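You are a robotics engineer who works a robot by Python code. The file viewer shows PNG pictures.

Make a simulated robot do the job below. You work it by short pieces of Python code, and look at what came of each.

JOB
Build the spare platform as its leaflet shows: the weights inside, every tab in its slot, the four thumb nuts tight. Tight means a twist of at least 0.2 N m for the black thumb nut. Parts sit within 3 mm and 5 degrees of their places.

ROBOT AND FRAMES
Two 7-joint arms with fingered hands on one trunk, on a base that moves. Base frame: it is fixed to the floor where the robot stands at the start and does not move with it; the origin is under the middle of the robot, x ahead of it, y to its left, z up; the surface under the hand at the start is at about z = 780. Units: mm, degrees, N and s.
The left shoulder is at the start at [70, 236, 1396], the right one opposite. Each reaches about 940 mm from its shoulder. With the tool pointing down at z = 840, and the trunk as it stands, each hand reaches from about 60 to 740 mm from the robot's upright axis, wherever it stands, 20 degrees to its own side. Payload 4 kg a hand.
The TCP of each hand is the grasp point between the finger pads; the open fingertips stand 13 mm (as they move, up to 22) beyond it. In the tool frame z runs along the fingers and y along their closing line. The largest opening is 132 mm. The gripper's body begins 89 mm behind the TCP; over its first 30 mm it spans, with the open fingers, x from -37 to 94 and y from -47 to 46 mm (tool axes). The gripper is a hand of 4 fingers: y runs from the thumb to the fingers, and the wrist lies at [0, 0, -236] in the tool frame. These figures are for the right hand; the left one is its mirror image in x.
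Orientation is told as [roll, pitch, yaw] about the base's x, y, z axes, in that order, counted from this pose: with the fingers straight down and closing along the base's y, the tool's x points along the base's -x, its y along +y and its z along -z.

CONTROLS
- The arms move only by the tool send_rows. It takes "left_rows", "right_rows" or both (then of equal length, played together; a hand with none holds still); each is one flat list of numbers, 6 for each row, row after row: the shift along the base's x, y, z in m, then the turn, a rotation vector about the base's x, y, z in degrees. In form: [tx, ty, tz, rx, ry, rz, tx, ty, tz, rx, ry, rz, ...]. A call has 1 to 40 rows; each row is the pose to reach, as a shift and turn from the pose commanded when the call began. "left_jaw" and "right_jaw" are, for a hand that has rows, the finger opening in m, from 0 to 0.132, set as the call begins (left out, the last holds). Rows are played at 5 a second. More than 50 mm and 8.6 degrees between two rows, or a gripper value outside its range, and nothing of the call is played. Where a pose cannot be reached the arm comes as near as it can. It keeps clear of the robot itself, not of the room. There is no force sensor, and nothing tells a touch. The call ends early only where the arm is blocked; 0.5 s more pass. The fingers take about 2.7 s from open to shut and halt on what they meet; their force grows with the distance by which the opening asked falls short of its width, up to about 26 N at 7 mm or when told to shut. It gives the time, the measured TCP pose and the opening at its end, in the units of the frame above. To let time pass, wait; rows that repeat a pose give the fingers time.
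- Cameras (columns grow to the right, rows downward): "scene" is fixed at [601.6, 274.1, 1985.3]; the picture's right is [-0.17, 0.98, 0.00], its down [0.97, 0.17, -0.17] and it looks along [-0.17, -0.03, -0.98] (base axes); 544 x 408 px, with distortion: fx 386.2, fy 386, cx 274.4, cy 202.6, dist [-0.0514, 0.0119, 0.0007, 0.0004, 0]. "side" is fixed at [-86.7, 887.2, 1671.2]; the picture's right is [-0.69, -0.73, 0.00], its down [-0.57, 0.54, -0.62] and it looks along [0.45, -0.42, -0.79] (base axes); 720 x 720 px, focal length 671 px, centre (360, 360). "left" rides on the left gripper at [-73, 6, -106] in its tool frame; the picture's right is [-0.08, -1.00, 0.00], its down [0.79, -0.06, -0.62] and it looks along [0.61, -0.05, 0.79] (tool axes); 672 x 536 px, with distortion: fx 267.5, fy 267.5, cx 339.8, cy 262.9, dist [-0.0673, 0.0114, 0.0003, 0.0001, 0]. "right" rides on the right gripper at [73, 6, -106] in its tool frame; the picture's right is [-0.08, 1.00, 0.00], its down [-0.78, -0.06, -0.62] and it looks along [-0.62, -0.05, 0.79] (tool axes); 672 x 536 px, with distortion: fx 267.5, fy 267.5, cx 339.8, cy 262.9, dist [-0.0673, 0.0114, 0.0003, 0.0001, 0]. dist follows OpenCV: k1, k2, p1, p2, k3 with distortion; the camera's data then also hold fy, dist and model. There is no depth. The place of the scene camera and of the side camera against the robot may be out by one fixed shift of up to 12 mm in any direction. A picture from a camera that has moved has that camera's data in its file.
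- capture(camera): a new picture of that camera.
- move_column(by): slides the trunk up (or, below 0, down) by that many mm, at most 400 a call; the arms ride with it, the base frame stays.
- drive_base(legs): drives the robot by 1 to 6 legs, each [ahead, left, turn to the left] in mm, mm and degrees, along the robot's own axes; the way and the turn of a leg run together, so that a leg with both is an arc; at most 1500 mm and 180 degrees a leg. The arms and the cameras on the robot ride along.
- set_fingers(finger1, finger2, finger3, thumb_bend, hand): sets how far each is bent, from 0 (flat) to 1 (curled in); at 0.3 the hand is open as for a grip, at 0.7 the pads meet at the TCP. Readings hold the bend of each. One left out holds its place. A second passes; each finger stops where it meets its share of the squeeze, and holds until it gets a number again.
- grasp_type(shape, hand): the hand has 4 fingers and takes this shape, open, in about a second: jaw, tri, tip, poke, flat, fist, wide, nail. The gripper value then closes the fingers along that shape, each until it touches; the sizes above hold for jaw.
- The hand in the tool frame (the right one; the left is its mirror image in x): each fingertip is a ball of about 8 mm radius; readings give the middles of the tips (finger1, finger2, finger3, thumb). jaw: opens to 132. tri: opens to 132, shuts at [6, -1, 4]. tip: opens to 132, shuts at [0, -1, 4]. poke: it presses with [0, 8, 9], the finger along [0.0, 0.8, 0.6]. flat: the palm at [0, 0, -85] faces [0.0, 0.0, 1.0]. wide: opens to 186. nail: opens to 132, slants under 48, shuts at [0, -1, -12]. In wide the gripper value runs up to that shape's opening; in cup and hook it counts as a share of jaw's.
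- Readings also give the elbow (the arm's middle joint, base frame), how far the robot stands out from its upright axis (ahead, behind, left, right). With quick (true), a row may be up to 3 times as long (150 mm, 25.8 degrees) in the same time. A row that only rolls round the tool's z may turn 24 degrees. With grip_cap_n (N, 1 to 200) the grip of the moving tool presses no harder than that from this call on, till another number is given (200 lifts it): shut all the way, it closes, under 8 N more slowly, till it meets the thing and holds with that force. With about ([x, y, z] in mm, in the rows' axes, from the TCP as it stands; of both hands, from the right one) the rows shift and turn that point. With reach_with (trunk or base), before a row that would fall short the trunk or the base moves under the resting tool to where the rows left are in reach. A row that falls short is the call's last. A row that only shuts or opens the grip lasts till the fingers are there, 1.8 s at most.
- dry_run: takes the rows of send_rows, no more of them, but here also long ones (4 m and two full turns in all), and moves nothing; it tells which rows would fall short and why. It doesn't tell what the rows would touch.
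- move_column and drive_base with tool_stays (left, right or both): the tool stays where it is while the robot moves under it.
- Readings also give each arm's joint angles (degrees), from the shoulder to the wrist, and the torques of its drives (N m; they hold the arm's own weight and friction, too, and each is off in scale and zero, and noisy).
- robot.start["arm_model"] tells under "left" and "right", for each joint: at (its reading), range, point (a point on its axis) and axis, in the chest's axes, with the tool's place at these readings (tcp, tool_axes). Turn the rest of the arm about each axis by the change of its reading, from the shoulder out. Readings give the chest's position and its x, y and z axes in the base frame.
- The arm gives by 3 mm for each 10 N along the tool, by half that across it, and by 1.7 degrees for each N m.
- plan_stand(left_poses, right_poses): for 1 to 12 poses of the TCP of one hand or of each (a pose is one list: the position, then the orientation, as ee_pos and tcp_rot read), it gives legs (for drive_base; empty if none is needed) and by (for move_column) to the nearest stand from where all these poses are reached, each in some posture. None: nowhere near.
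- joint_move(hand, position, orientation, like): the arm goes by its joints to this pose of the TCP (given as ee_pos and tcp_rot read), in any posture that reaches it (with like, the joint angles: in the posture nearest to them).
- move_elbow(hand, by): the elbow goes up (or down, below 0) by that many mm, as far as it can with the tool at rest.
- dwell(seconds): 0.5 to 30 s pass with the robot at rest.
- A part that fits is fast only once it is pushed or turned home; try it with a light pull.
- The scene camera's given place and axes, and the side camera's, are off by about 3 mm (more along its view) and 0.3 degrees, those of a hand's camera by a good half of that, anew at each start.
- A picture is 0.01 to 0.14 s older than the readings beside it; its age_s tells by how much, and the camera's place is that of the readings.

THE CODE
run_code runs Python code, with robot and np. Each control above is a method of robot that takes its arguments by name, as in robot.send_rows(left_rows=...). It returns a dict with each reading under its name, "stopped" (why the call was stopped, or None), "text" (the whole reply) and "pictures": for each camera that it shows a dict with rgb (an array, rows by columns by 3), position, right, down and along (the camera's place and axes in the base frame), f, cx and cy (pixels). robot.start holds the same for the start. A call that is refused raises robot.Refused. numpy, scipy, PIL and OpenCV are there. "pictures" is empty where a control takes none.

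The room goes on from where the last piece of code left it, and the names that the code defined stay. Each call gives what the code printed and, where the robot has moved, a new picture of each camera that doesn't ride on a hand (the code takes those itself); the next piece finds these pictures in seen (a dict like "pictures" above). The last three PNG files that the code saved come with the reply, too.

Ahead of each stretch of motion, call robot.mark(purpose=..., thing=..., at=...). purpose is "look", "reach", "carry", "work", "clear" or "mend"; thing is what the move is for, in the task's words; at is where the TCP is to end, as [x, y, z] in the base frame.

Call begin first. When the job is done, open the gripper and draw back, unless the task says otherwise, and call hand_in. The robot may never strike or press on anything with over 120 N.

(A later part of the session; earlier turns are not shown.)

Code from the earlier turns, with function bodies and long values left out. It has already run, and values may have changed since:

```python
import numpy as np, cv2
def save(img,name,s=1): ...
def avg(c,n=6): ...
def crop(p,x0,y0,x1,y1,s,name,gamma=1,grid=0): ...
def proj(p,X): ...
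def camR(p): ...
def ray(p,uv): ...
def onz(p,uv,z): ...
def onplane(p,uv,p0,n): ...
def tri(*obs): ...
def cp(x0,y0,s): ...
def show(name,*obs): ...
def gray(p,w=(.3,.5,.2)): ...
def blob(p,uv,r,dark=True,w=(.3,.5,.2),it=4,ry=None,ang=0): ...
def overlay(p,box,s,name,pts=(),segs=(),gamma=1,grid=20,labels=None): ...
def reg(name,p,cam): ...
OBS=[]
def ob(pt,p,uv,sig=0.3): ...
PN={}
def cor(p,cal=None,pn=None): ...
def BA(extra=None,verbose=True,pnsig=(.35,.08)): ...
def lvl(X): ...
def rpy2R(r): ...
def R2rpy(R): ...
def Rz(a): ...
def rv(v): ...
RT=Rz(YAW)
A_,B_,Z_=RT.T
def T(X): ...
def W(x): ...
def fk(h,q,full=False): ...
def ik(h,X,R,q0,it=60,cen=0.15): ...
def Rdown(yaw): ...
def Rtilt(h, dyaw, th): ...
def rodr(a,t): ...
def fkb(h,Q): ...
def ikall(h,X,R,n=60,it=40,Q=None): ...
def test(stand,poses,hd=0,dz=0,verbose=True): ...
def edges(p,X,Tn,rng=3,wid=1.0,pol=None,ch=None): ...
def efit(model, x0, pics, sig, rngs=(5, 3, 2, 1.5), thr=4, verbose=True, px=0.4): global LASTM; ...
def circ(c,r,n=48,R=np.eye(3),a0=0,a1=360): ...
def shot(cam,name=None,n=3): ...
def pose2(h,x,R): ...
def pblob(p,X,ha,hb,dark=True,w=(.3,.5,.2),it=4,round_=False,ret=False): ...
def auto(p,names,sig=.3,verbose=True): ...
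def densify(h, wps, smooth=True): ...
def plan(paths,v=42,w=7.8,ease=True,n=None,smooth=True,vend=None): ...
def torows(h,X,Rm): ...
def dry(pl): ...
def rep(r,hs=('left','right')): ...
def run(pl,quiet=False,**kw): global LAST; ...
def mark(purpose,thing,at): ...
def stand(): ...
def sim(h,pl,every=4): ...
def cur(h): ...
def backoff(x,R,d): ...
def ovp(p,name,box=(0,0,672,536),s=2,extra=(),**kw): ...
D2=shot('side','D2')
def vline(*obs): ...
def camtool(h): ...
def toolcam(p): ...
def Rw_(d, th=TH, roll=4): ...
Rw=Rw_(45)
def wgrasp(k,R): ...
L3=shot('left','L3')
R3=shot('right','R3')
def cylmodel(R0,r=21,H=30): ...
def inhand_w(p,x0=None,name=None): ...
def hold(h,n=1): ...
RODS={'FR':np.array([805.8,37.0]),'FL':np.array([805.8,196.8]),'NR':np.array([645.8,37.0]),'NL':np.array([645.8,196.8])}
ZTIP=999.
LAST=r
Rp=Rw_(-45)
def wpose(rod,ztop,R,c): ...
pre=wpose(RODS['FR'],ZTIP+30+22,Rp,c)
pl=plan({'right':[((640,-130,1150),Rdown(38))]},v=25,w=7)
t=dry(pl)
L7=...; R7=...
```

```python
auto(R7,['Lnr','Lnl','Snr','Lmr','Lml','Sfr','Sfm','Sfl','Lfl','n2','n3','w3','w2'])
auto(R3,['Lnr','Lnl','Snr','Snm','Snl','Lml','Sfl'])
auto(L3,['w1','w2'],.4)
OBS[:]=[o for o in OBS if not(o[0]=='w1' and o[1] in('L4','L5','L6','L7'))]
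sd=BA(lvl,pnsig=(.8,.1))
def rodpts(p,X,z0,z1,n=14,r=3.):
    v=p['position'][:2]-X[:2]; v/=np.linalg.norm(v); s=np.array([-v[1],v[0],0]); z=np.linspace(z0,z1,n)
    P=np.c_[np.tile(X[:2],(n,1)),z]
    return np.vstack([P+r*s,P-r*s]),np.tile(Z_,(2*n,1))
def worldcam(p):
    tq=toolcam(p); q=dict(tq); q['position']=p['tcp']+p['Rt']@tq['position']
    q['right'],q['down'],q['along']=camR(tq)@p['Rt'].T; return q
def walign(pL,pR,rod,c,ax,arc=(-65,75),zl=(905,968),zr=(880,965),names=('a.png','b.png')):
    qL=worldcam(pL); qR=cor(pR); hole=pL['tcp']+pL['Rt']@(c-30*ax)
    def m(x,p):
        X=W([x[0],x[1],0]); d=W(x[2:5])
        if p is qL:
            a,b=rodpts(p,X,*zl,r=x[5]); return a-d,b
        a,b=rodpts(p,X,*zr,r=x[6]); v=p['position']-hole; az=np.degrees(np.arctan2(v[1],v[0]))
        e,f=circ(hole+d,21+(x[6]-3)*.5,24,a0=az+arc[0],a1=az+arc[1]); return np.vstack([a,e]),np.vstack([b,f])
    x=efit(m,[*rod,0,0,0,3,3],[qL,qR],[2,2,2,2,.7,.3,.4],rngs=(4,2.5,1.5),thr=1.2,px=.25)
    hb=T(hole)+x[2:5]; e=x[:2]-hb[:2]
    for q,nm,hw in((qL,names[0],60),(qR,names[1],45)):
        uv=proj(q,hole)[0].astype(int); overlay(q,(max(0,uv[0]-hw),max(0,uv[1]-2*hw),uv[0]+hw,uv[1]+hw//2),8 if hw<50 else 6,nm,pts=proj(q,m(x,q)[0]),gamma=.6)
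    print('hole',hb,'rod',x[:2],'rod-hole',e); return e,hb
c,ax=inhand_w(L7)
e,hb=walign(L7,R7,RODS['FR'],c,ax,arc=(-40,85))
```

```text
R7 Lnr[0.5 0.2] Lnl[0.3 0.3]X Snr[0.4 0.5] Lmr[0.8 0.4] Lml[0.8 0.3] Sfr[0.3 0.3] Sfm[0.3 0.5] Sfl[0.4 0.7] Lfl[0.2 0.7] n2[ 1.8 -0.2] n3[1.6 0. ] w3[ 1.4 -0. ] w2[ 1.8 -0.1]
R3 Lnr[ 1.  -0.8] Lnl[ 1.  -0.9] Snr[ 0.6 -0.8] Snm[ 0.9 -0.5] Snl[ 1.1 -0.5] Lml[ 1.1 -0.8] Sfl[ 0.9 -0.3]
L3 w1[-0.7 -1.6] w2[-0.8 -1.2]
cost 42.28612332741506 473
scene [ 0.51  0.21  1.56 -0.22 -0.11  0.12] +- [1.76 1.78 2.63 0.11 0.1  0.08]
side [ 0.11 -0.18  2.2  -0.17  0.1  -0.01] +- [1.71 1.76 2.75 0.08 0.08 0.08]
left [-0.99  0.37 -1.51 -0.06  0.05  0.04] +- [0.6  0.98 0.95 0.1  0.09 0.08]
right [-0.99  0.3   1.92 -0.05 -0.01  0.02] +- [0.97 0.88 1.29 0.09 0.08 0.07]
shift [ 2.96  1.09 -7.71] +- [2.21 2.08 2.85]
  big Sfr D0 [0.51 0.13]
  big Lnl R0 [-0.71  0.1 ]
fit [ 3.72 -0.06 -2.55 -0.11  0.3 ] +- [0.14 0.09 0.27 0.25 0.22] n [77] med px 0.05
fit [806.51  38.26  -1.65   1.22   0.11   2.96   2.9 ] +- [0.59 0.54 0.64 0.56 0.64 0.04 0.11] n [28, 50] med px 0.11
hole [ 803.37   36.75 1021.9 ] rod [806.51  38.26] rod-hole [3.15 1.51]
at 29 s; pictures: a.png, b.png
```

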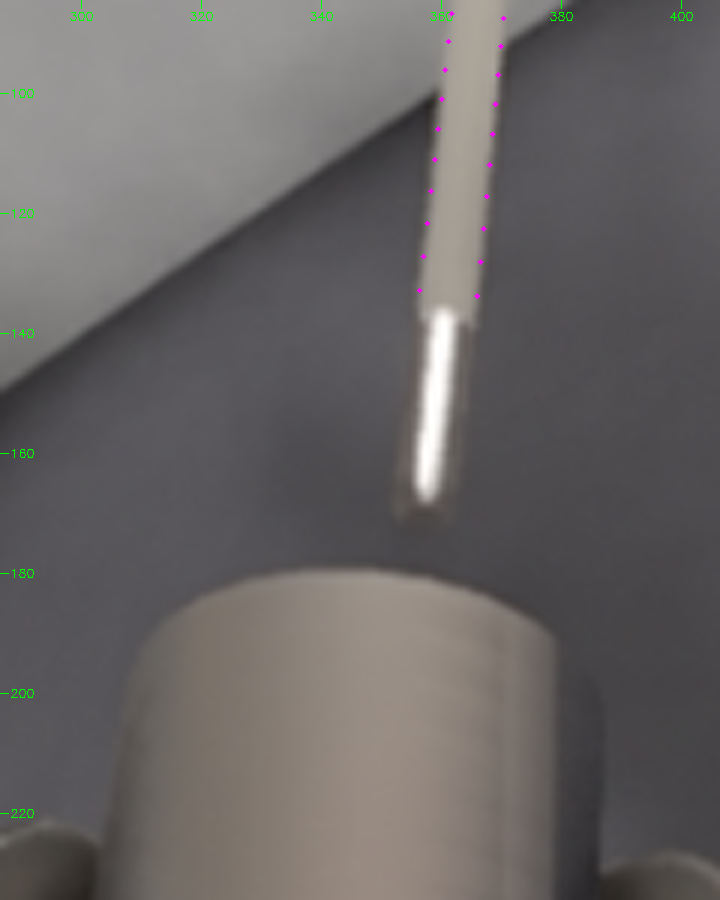

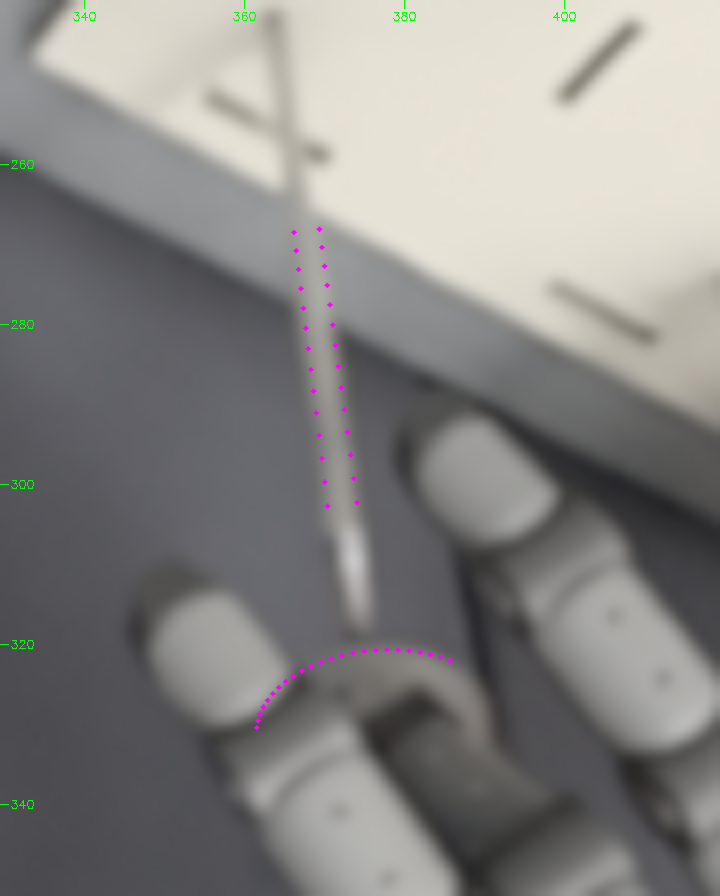

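```python
e,hb=walign(L7,R7,RODS['FR'],c,ax,arc=(-95,30))
qL=worldcam(L7)
for nm,uv in(('ring',[361.1,138.9]),('tip',[357.3,170.5])):
    print(nm,[ (z,T(onz(qL,uv,z)[0])[:2]-T(L7['tcp']+L7['Rt']@(c-30*ax))[:2]) for z in((973,975,977) if nm=='ring' else(997,999,1001))])
crop(D2,290,98,320,130,24,'c.png',.7,5)
```

```text
fit [805.81  37.61  -0.96  -0.7   -0.12   2.92   2.9 ] +- [0.59 0.54 0.55 0.59 0.62 0.04 0.11] n [28, 51] med px 0.07
hole [ 804.06   34.83 1021.66] rod [805.81  37.61] rod-hole [1.76 2.78]
ring [(973, array([2.95, 2.05])), (975, array([1.54, 3.32])), (977, array([0.13, 4.58]))]
tip [(997, array([3.02, 1.61])), (999, array([1.29, 3.18])), (1001, array([-0.45,  4.75]))]
at 29 s; pictures: a.png, b.png, c.png
```

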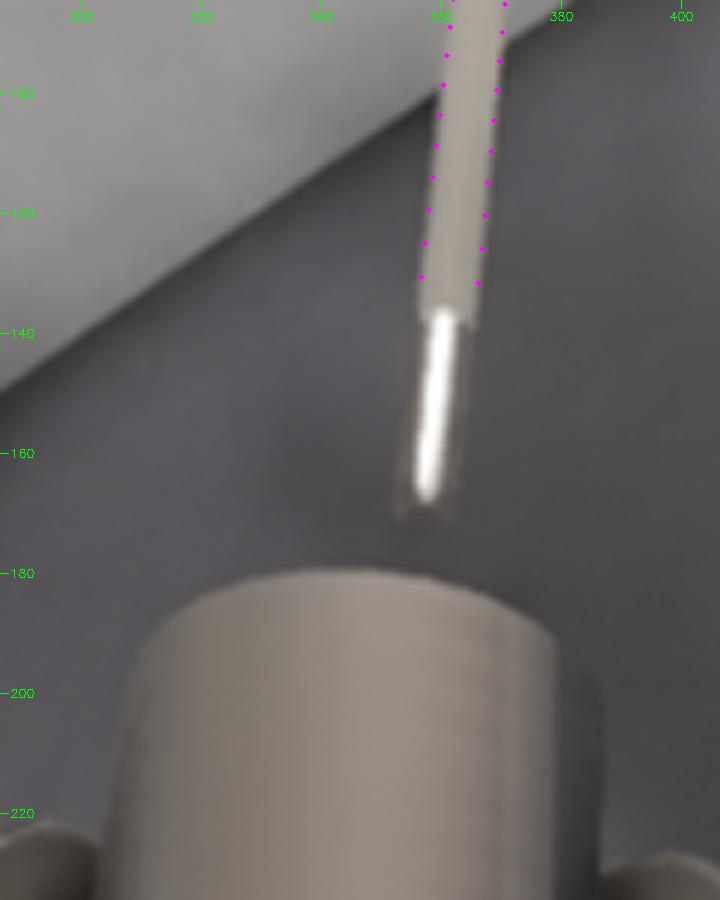

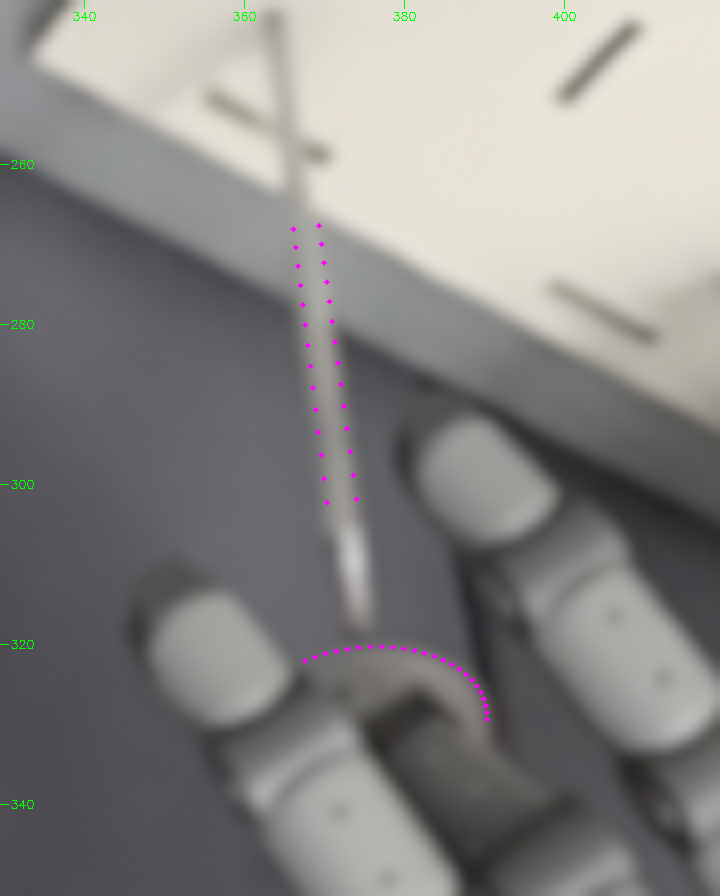

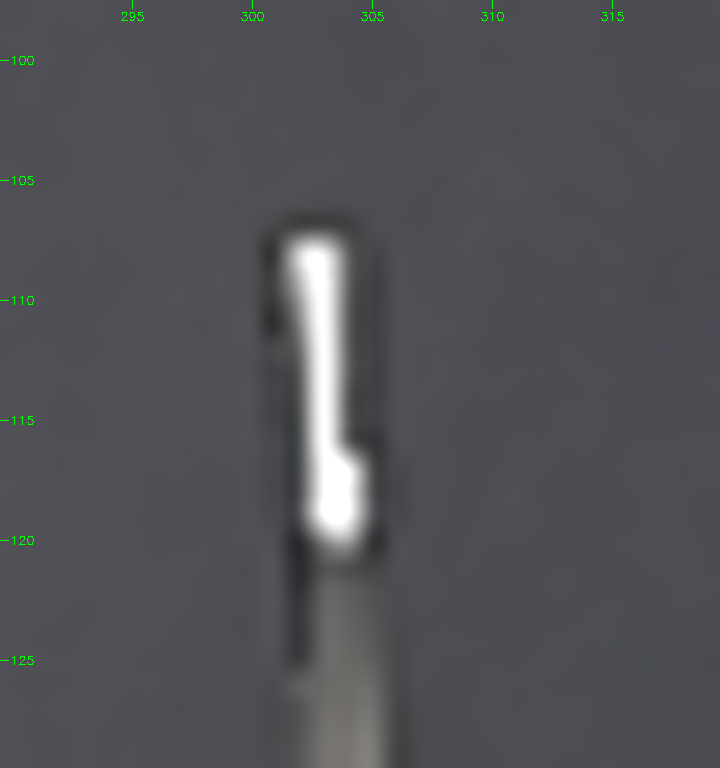

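```python
RODS['FR']=np.array([805.8,37.4]); ZTIP=998.6
mark('carry','weight',[*RODS['FR'],819])
r=run(plan({'left':[(cur('left')+[e[0],e[1],-(hb[2]-ZTIP-5)],None)]},v=8))
L8=shot('left','L8',4); R8=shot('right','R8',8); R8.update({k:R7[k] for k in('position','right','down','along')}); PN['R8']=PN['R7']
c,ax=inhand_w(L8); e,hb=walign(L8,R8,RODS['FR'],c,ax,arc=(-95,30),zr=(880,955))
```

```text
left t 30.0 at [ 806.88   38.49 1028.5 ] err [ 0.36 -1.92  0.03] [-0.07  0.09 -0.27] w 34.8
    q [68.9, 24.8, -68.8, 67.5, -60.6, -16.4, -8.3] tau [24.94, 0.74, 10.01, 4.43, 1.4, 0.26, 0.01] elb [ 497.  365. 1291.]
fit [ 3.64 -0.21 -2.58 -0.12  0.32] +- [0.14 0.09 0.28 0.26 0.22] n [75] med px 0.05
fit [805.79  37.27  -1.61   0.9   -0.03   2.9    2.97] +- [0.57 0.52 0.52 0.57 0.62 0.04 0.13] n [28, 50] med px 0.12
hole [ 806.72   38.4  1002.53] rod [805.79  37.27] rod-hole [-0.93 -1.13]
at 30 s; pictures: scene, side, a.png, b.png
```

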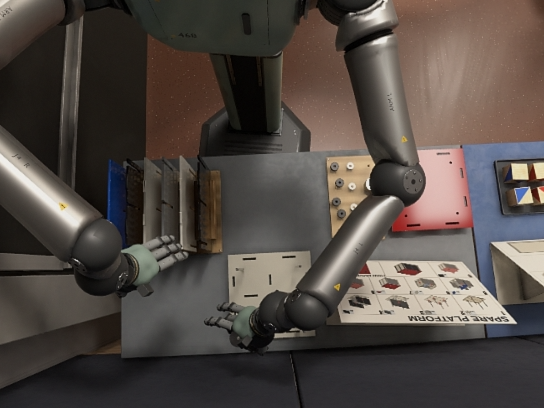

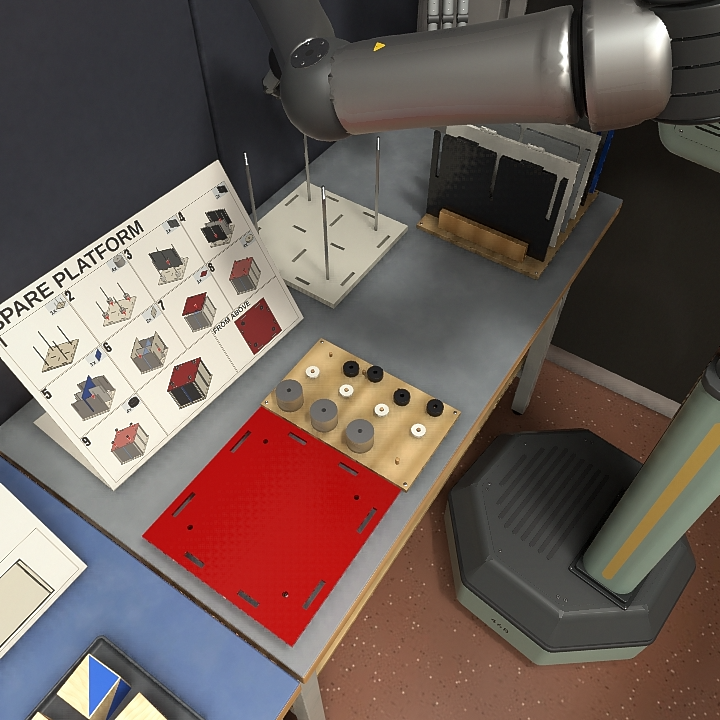

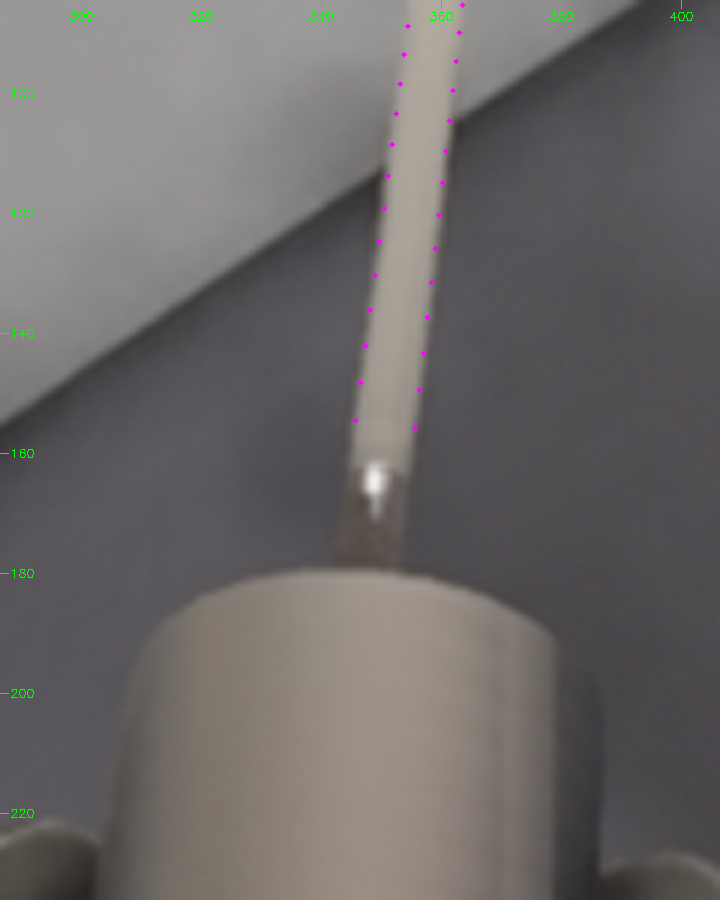

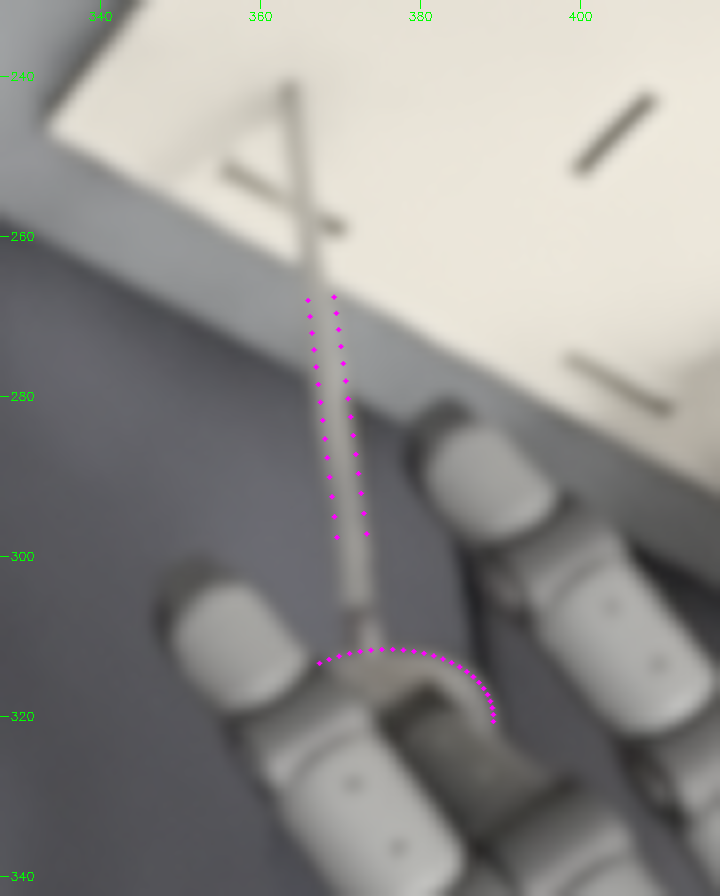

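```python
def rshot(ref,n=8):
    p=shot('right',None,n); p.update({k:ref[k] for k in('position','right','down','along')}); PN[p['name']]=PN.get(ref['name'],np.zeros(6)); return p
r=run(plan({'left':[(cur('left')+[e[0],e[1],-2],None)]},n=2))
pL=shot('left',None,4); pR=rshot(R7)
c,ax=inhand_w(pL); e,hb=walign(pL,pR,RODS['FR'],c,ax,arc=(-95,30),zr=(880,955),zl=(925,970))
```

```text
left t 30.6 at [ 803.09   38.53 1025.7 ] err [-2.5  -0.75 -0.77] [-0.07  0.09 -0.27] w 34.8
    q [68.6, 24.8, -68.8, 67.8, -60.4, -16.7, -8.3] tau [24.22, 0.85, 9.58, 4.3, 1.55, 0.25, -0.05] elb [ 495.  365. 1290.]
fit [ 3.72 -0.19 -2.56 -0.14  0.29] +- [0.14 0.09 0.29 0.26 0.22] n [77] med px 0.05
fit [806.41  37.87   0.95   0.56   0.28   2.9    2.95] +- [0.59 0.54 0.55 0.6  0.67 0.03 0.13] n [28, 51] med px 0.09
hole [ 805.56   38.03 1000.07] rod [806.41  37.87] rod-hole [ 0.86 -0.16]
at 31 s; pictures: scene, side, a.png, b.png
```

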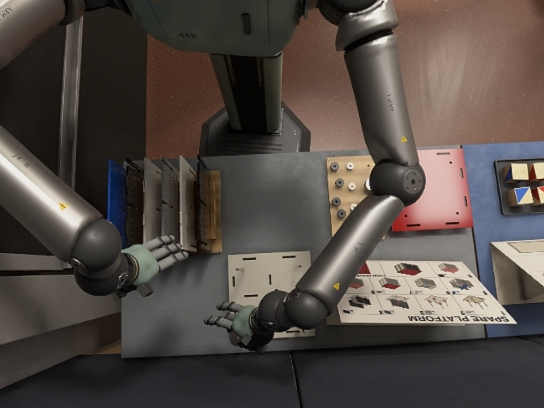

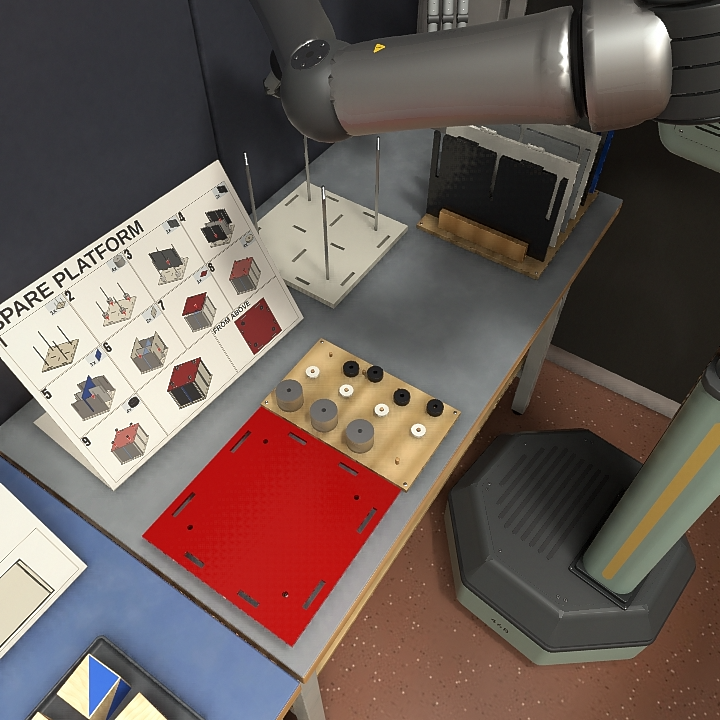

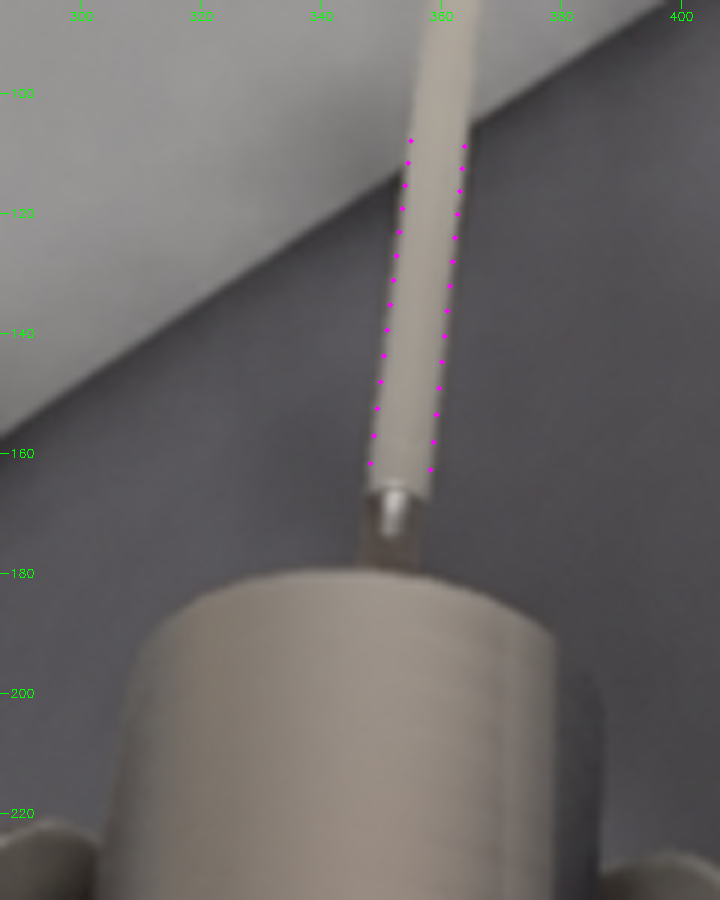

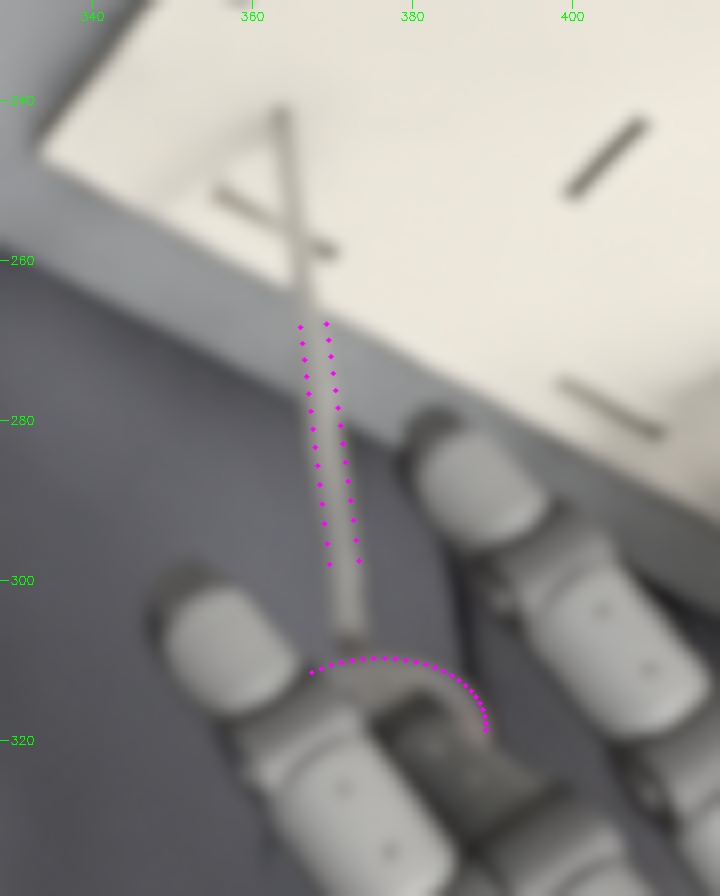

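```python
p0=cur('left')
r=run(plan({'left':[(p0+[.4,-.1,-1],None),(p0+[.4,-.1,-8],None)]},n=5,ease=False))
pL=shot('left',None,4); pR=rshot(R7)
c,ax=inhand_w(pL); e,hb=walign(pL,pR,RODS['FR'],c,ax,arc=(-95,30),zr=(880,945),zl=(915,960))
```

```text
left t 31.9 at [ 803.95   38.24 1018.8 ] err [-2.04 -0.95  0.33] [-0.07  0.09 -0.27] w 34.8
    q [68.1, 24.6, -69.1, 67.3, -59.5, -16.6, -8.9] tau [23.87, 0.82, 9.47, 4.25, 1.46, 0.27, -0.07] elb [ 496.  364. 1286.]
fit [ 3.69 -0.28 -2.56 -0.49  0.  ] +- [0.15 0.09 0.3  0.27 0.22] n [74] med px 0.05
fit [806.12  37.45  -0.37   0.77   0.06   2.93   3.05] +- [0.55 0.5  0.5  0.56 0.62 0.03 0.12] n [28, 49] med px 0.12
hole [805.28  37.83 992.92] rod [806.12  37.45] rod-hole [ 0.84 -0.38]
at 32 s; pictures: scene, side, a.png, b.png
```

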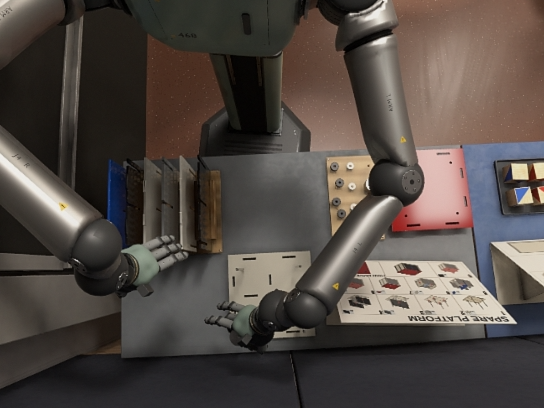

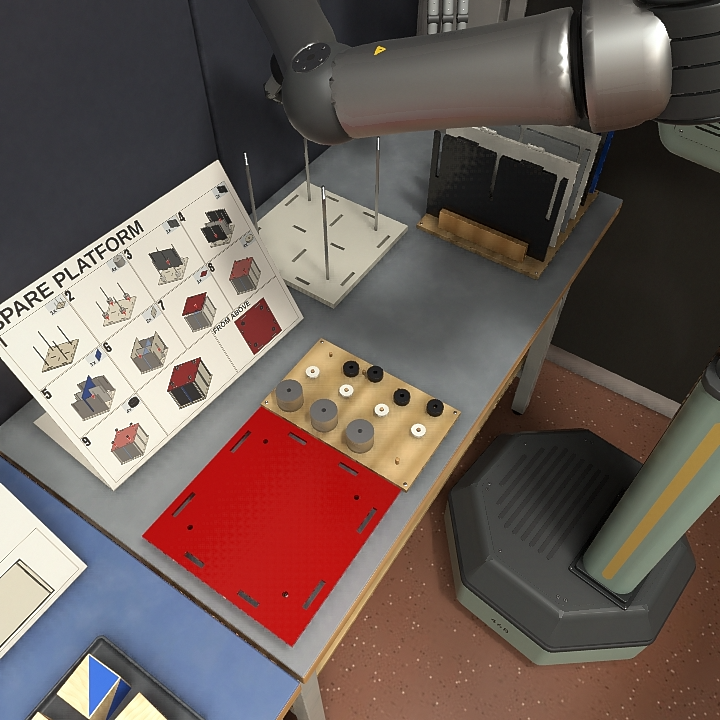

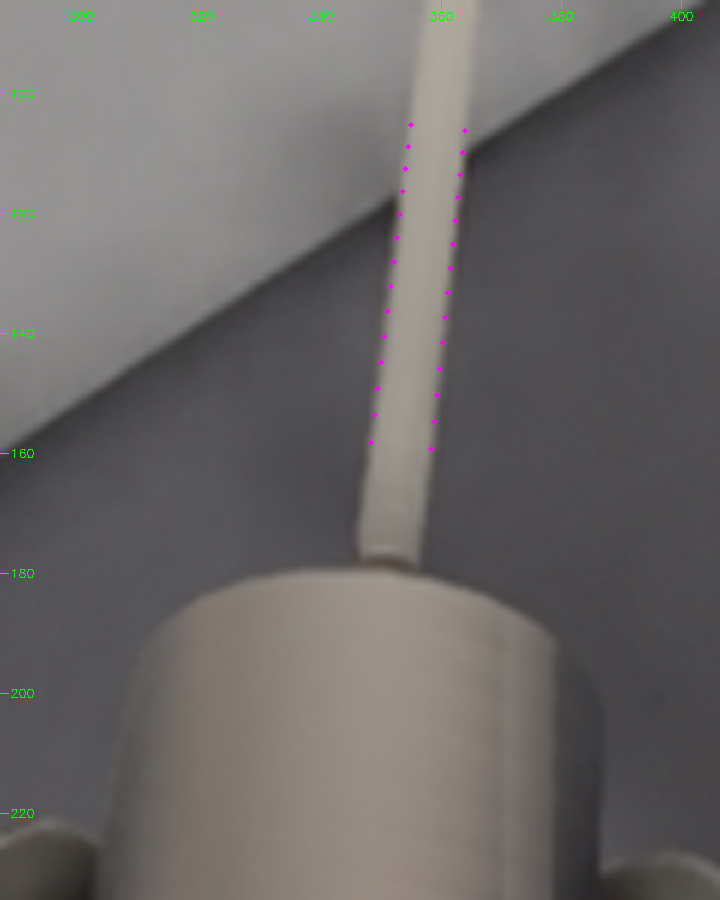

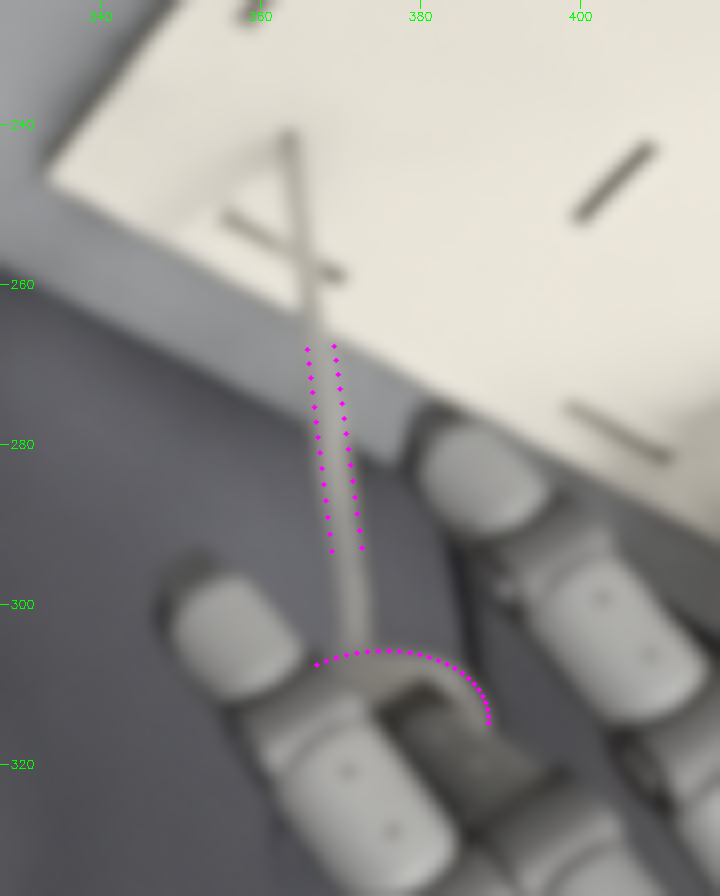

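```python
def segdist(a,b,c,d):
    t=np.linspace(0,1,25)[:,None]; P=a+(b-a)*t; Q=c+(d-c)*t
    return np.linalg.norm(P[:,None]-Q[None],axis=2).min()
def armclear(h,pl,skip=None):
    Rb,o=stand(); Q=np.array([LAST[h+'_joint angles']],float); X,Rm=pl[h]; best={}
    for i in range(len(X)):
        Q,err,mar,pts=ikall(h,Rb.T@(X[i]-o),Rb.T@Rm[i],it=8,Q=Q); P=T(pts[0]@Rb.T+o)
        sx=-1 if h=='left' else 1; tl=lambda v:T(X[i]+Rm[i]@np.array(v))
        parts={'fore':(P[3],P[4],55),'wrist':(P[4],P[5],52),'hand':(P[5],tl([0,0,-120]),45),'cam':(tl([sx*80,6,-100]),tl([sx*95,6,-130]),20)}
        for k,rd in RODS.items():
            for n,(a,b,rr) in parts.items():
                d=segdist(a,b,np.r_[rd,793],np.r_[rd,ZTIP])-rr-3; best[k]=min(best.get(k,(1e9,)),(round(d),n))
    print(best,'elbow',np.round(P[3]),'q',np.round(Q[0]))
ZB=793.6
tgt=cur('left')+[.3,-.1,-(hb[2]-ZB-4)]
pl=plan({'left':[(tgt,None)]},v=18); armclear('left',pl); print(len(pl['left'][0]),dry(pl)[:40])
```

```text
{'FR': (15, 'hand'), 'FL': (46, 'wrist'), 'NR': (77, 'wrist'), 'NL': (49, 'wrist')} elbow [ 467.  241. 1226.] q [ 59.   5. -80.  21. -38.   2. -31.]
13 every row is in reach
left fingertips at
at 32 s; pictures: scene, side
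```

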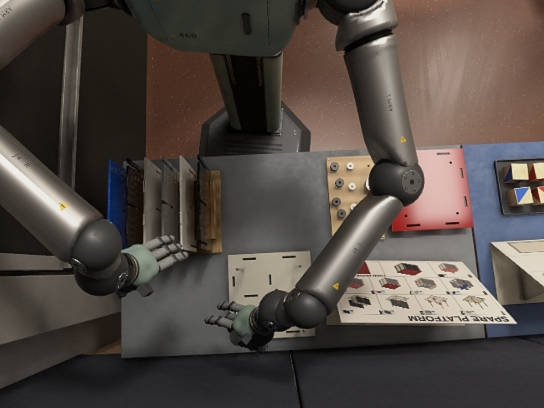

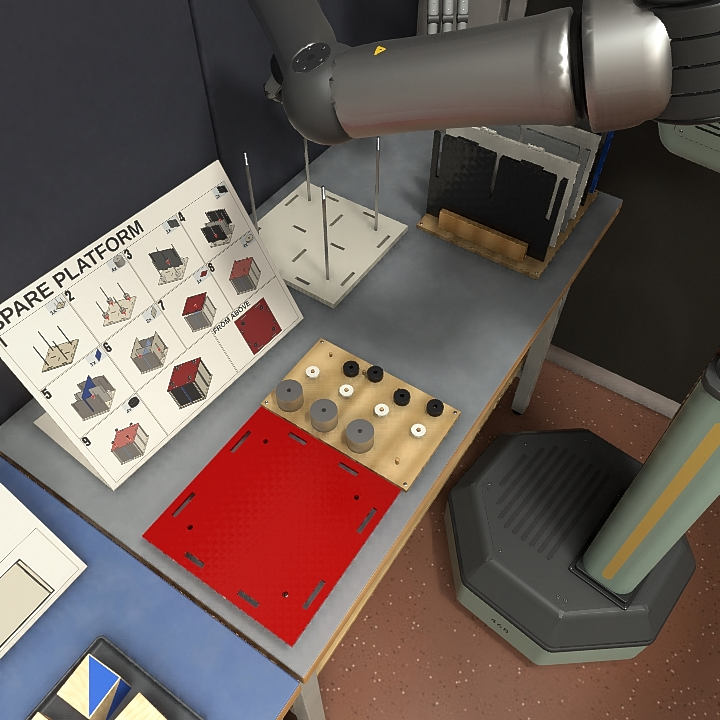

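```python
pl=plan({'left':[(cur('left')+[.3,-.1,-(hb[2]-ZB-1)],None)]},v=16)
r=run(pl); print(r['chest position'])
pL=shot('left',None,3); pR=shot('right',None,4)
c,ax=inhand_w(pL); print(T(pL['tcp']+pL['Rt']@(c-30*ax)))
ovp(pL,'a.png',gamma=.8); ovp(pR,'b.png',box=(300,120,540,400),s=4,gamma=.8)
```

```text
left t 35.7 at [804.84  38.55 821.4 ] err [-1.45 -0.54  1.26] [-0.01  0.03 -0.22] w 34.7
    q [57.0, 9.9, -77.4, 32.6, -37.5, -3.8, -29.0] tau [23.63, -0.23, 5.67, 3.53, 1.2, 0.4, 0.02] elb [ 472.  277. 1216.]
[66.3, 76.4, 1399.0]
fit [ 3.92 -0.3  -2.18  0.22  0.41] +- [0.22 0.09 0.34 0.2  0.29] n [65] med px 0.08
[806.61  37.48 795.26]
at 36 s; pictures: scene, side, a.png, b.png
```

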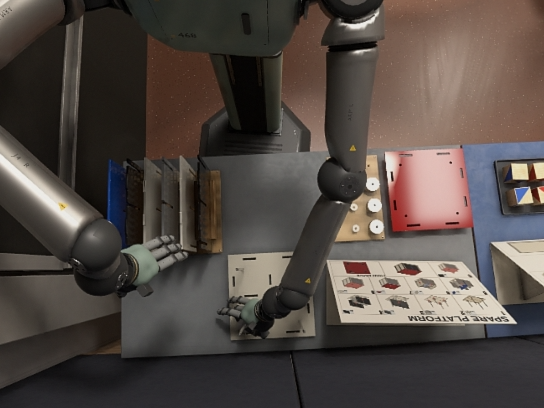

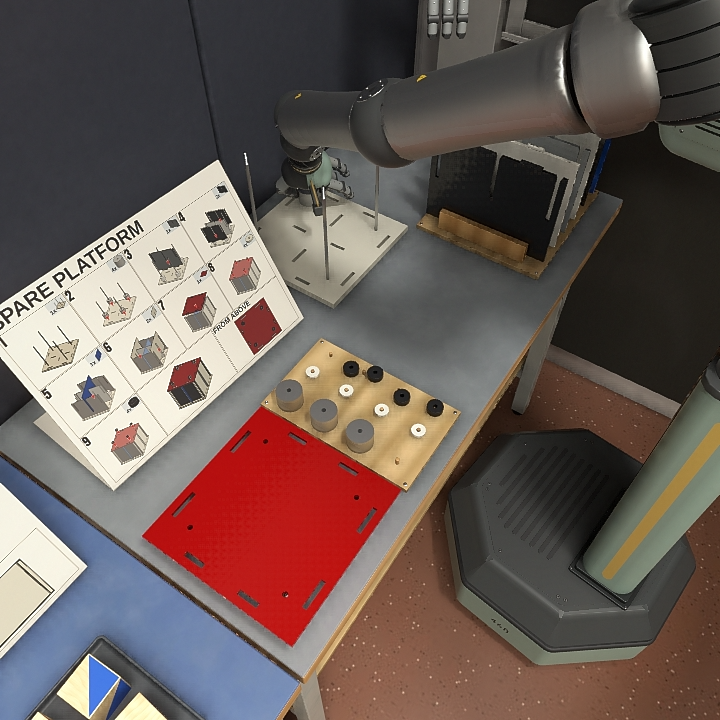

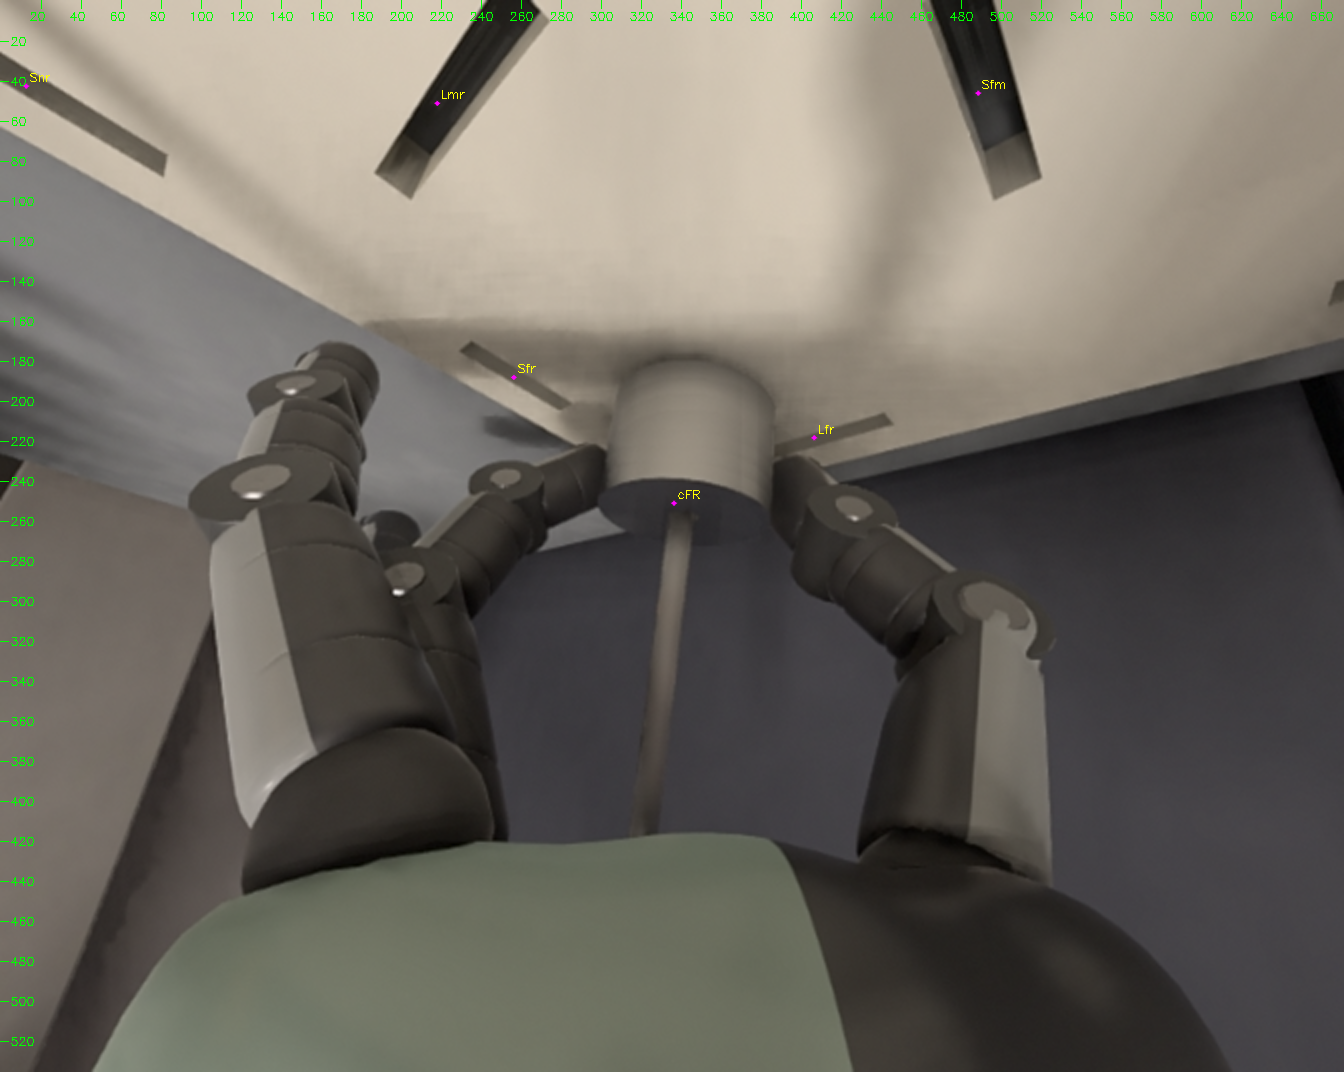

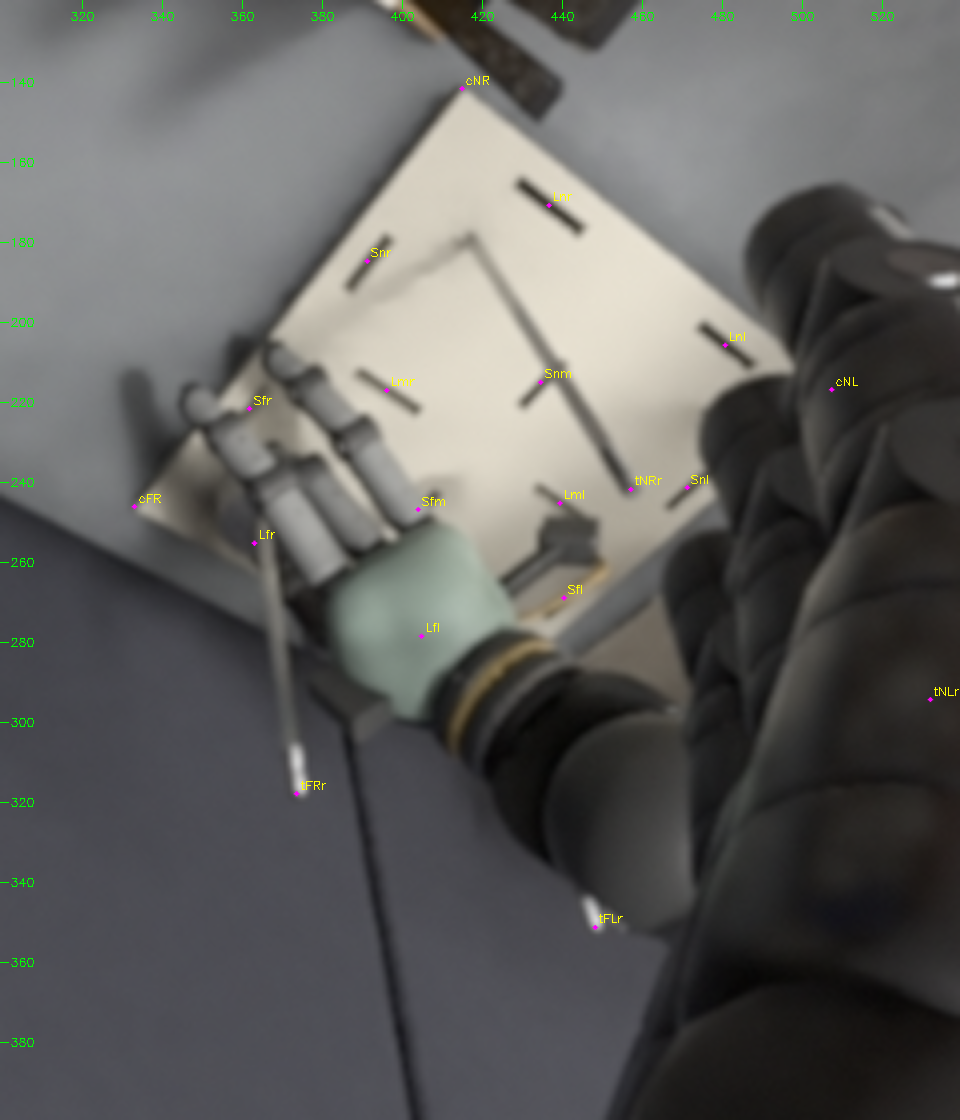

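```python
pSlot=pL; q=worldcam(pL)
def rect(c,ha,hb,yaw=0,n=8,sides='abcd',inset=.12):
    R=RT@Rz(yaw); t=np.linspace(-1+inset,1-inset,n); o=np.ones(n); X=[];Tn=[]
    for s,(p_,d_) in zip('abcd',[(np.c_[ha*o,hb*t],(0,1)),(np.c_[-ha*t,hb*o],(-1,0)),(np.c_[-ha*o,-hb*t],(0,-1)),(np.c_[ha*t,-hb*o],(1,0))]):
        if s in sides: X.append(np.c_[p_,0*o]@R.T+c); Tn.append(np.tile(R@np.r_[d_,0],(n,1)))
    return np.vstack(X),np.vstack(Tn)
def cat(l): return np.vstack([a[0] for a in l]),np.vstack([a[1] for a in l])
def m(x,p):
    C=W([x[0],x[1],x[2]]); R=RT@Rz(x[3])
    return cat([rect(C+R@[0,-60,0],x[4],x[5],x[3]),rect(C+R@[45,0,0],x[6],x[4],x[3]),rect(C+R@[45,-110,0],x[6],x[4],x[3]),rect(C+R@[110,-60,0],x[4],x[5],x[3]),rect(C+R@[-45,-110,0],x[6],x[4],x[3])])
x=efit(m,[725.8,117.2,793.6,0,3.4,20.5,15.5],[q],[2,2,2,.5,1,1,1],rngs=(5,3,2,1.5),thr=3)
overlay(pL,(0,0,560,260),3,'a.png',pts=proj(q,m(x,q)[0]))
mark('clear','weight',cur('left')+[0,0,240])
r=run(plan({'left':[(cur('left')+[0,0,-1.5],None)]},n=1),quiet=True)
r=run(hold('left'),left_jaw=.060); print(r['left_fingertips'])
g=wgrasp('w2',Rw)+[1.3,1,0]
p0=cur('left')
pl=plan({'left':[(p0+[-8,8,60],None),(p0+[-12,12,200],None),((740,130,1065),Rw_(-30)),((610,320,1030),Rw_(10)),((470,425,920),Rw_(38)),(g+[0,0,35],Rw),(g,Rw)]})
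print(len(pl['left'][0])); armclear('left',pl); print(dry(pl)[:200])
```

```text
fit [726.41 117.31 794.4   -0.11   3.28  20.47  15.52] +- [0.04 0.03 0.03 0.03 0.02 0.05 0.03] n [117] med px 0.09
left t 37.7 at [804.79  38.76 818.5 ] err [-1.5  -0.32 -0.14] [-0.08 -0.04 -0.22] w 59.5
    q [57.0, 9.4, -77.5, 31.6, -37.3, -3.3, -29.2] tau [22.08, -0.78, 4.77, 3.2, 0.82, 0.37, -0.03] elb [ 470.  277. 1216.]
[[-22.8, 101.6, -10.3], [0.3, 38.2, 5.7], [22.7, 101.5, -11.5], [-0.1, -39.0, 3.6]]
24
{'FR': (19, 'hand'), 'FL': (50, 'wrist'), 'NR': (78, 'hand'), 'NL': (40, 'cam')} elbow [ 243.  600. 1280.] q [ 15.  74. -89. 117.  14. -64.  38.]
every row is in reach
left fingertips at the last pose, as now bent (base frame): [[372.0, 447.0, 819.0], [333.0, 505.0, 813.0], [391.0, 481.0, 843.0], [267.0, 545.0, 809.0]]
at 38 s; pictures: scene, side, a.png
```

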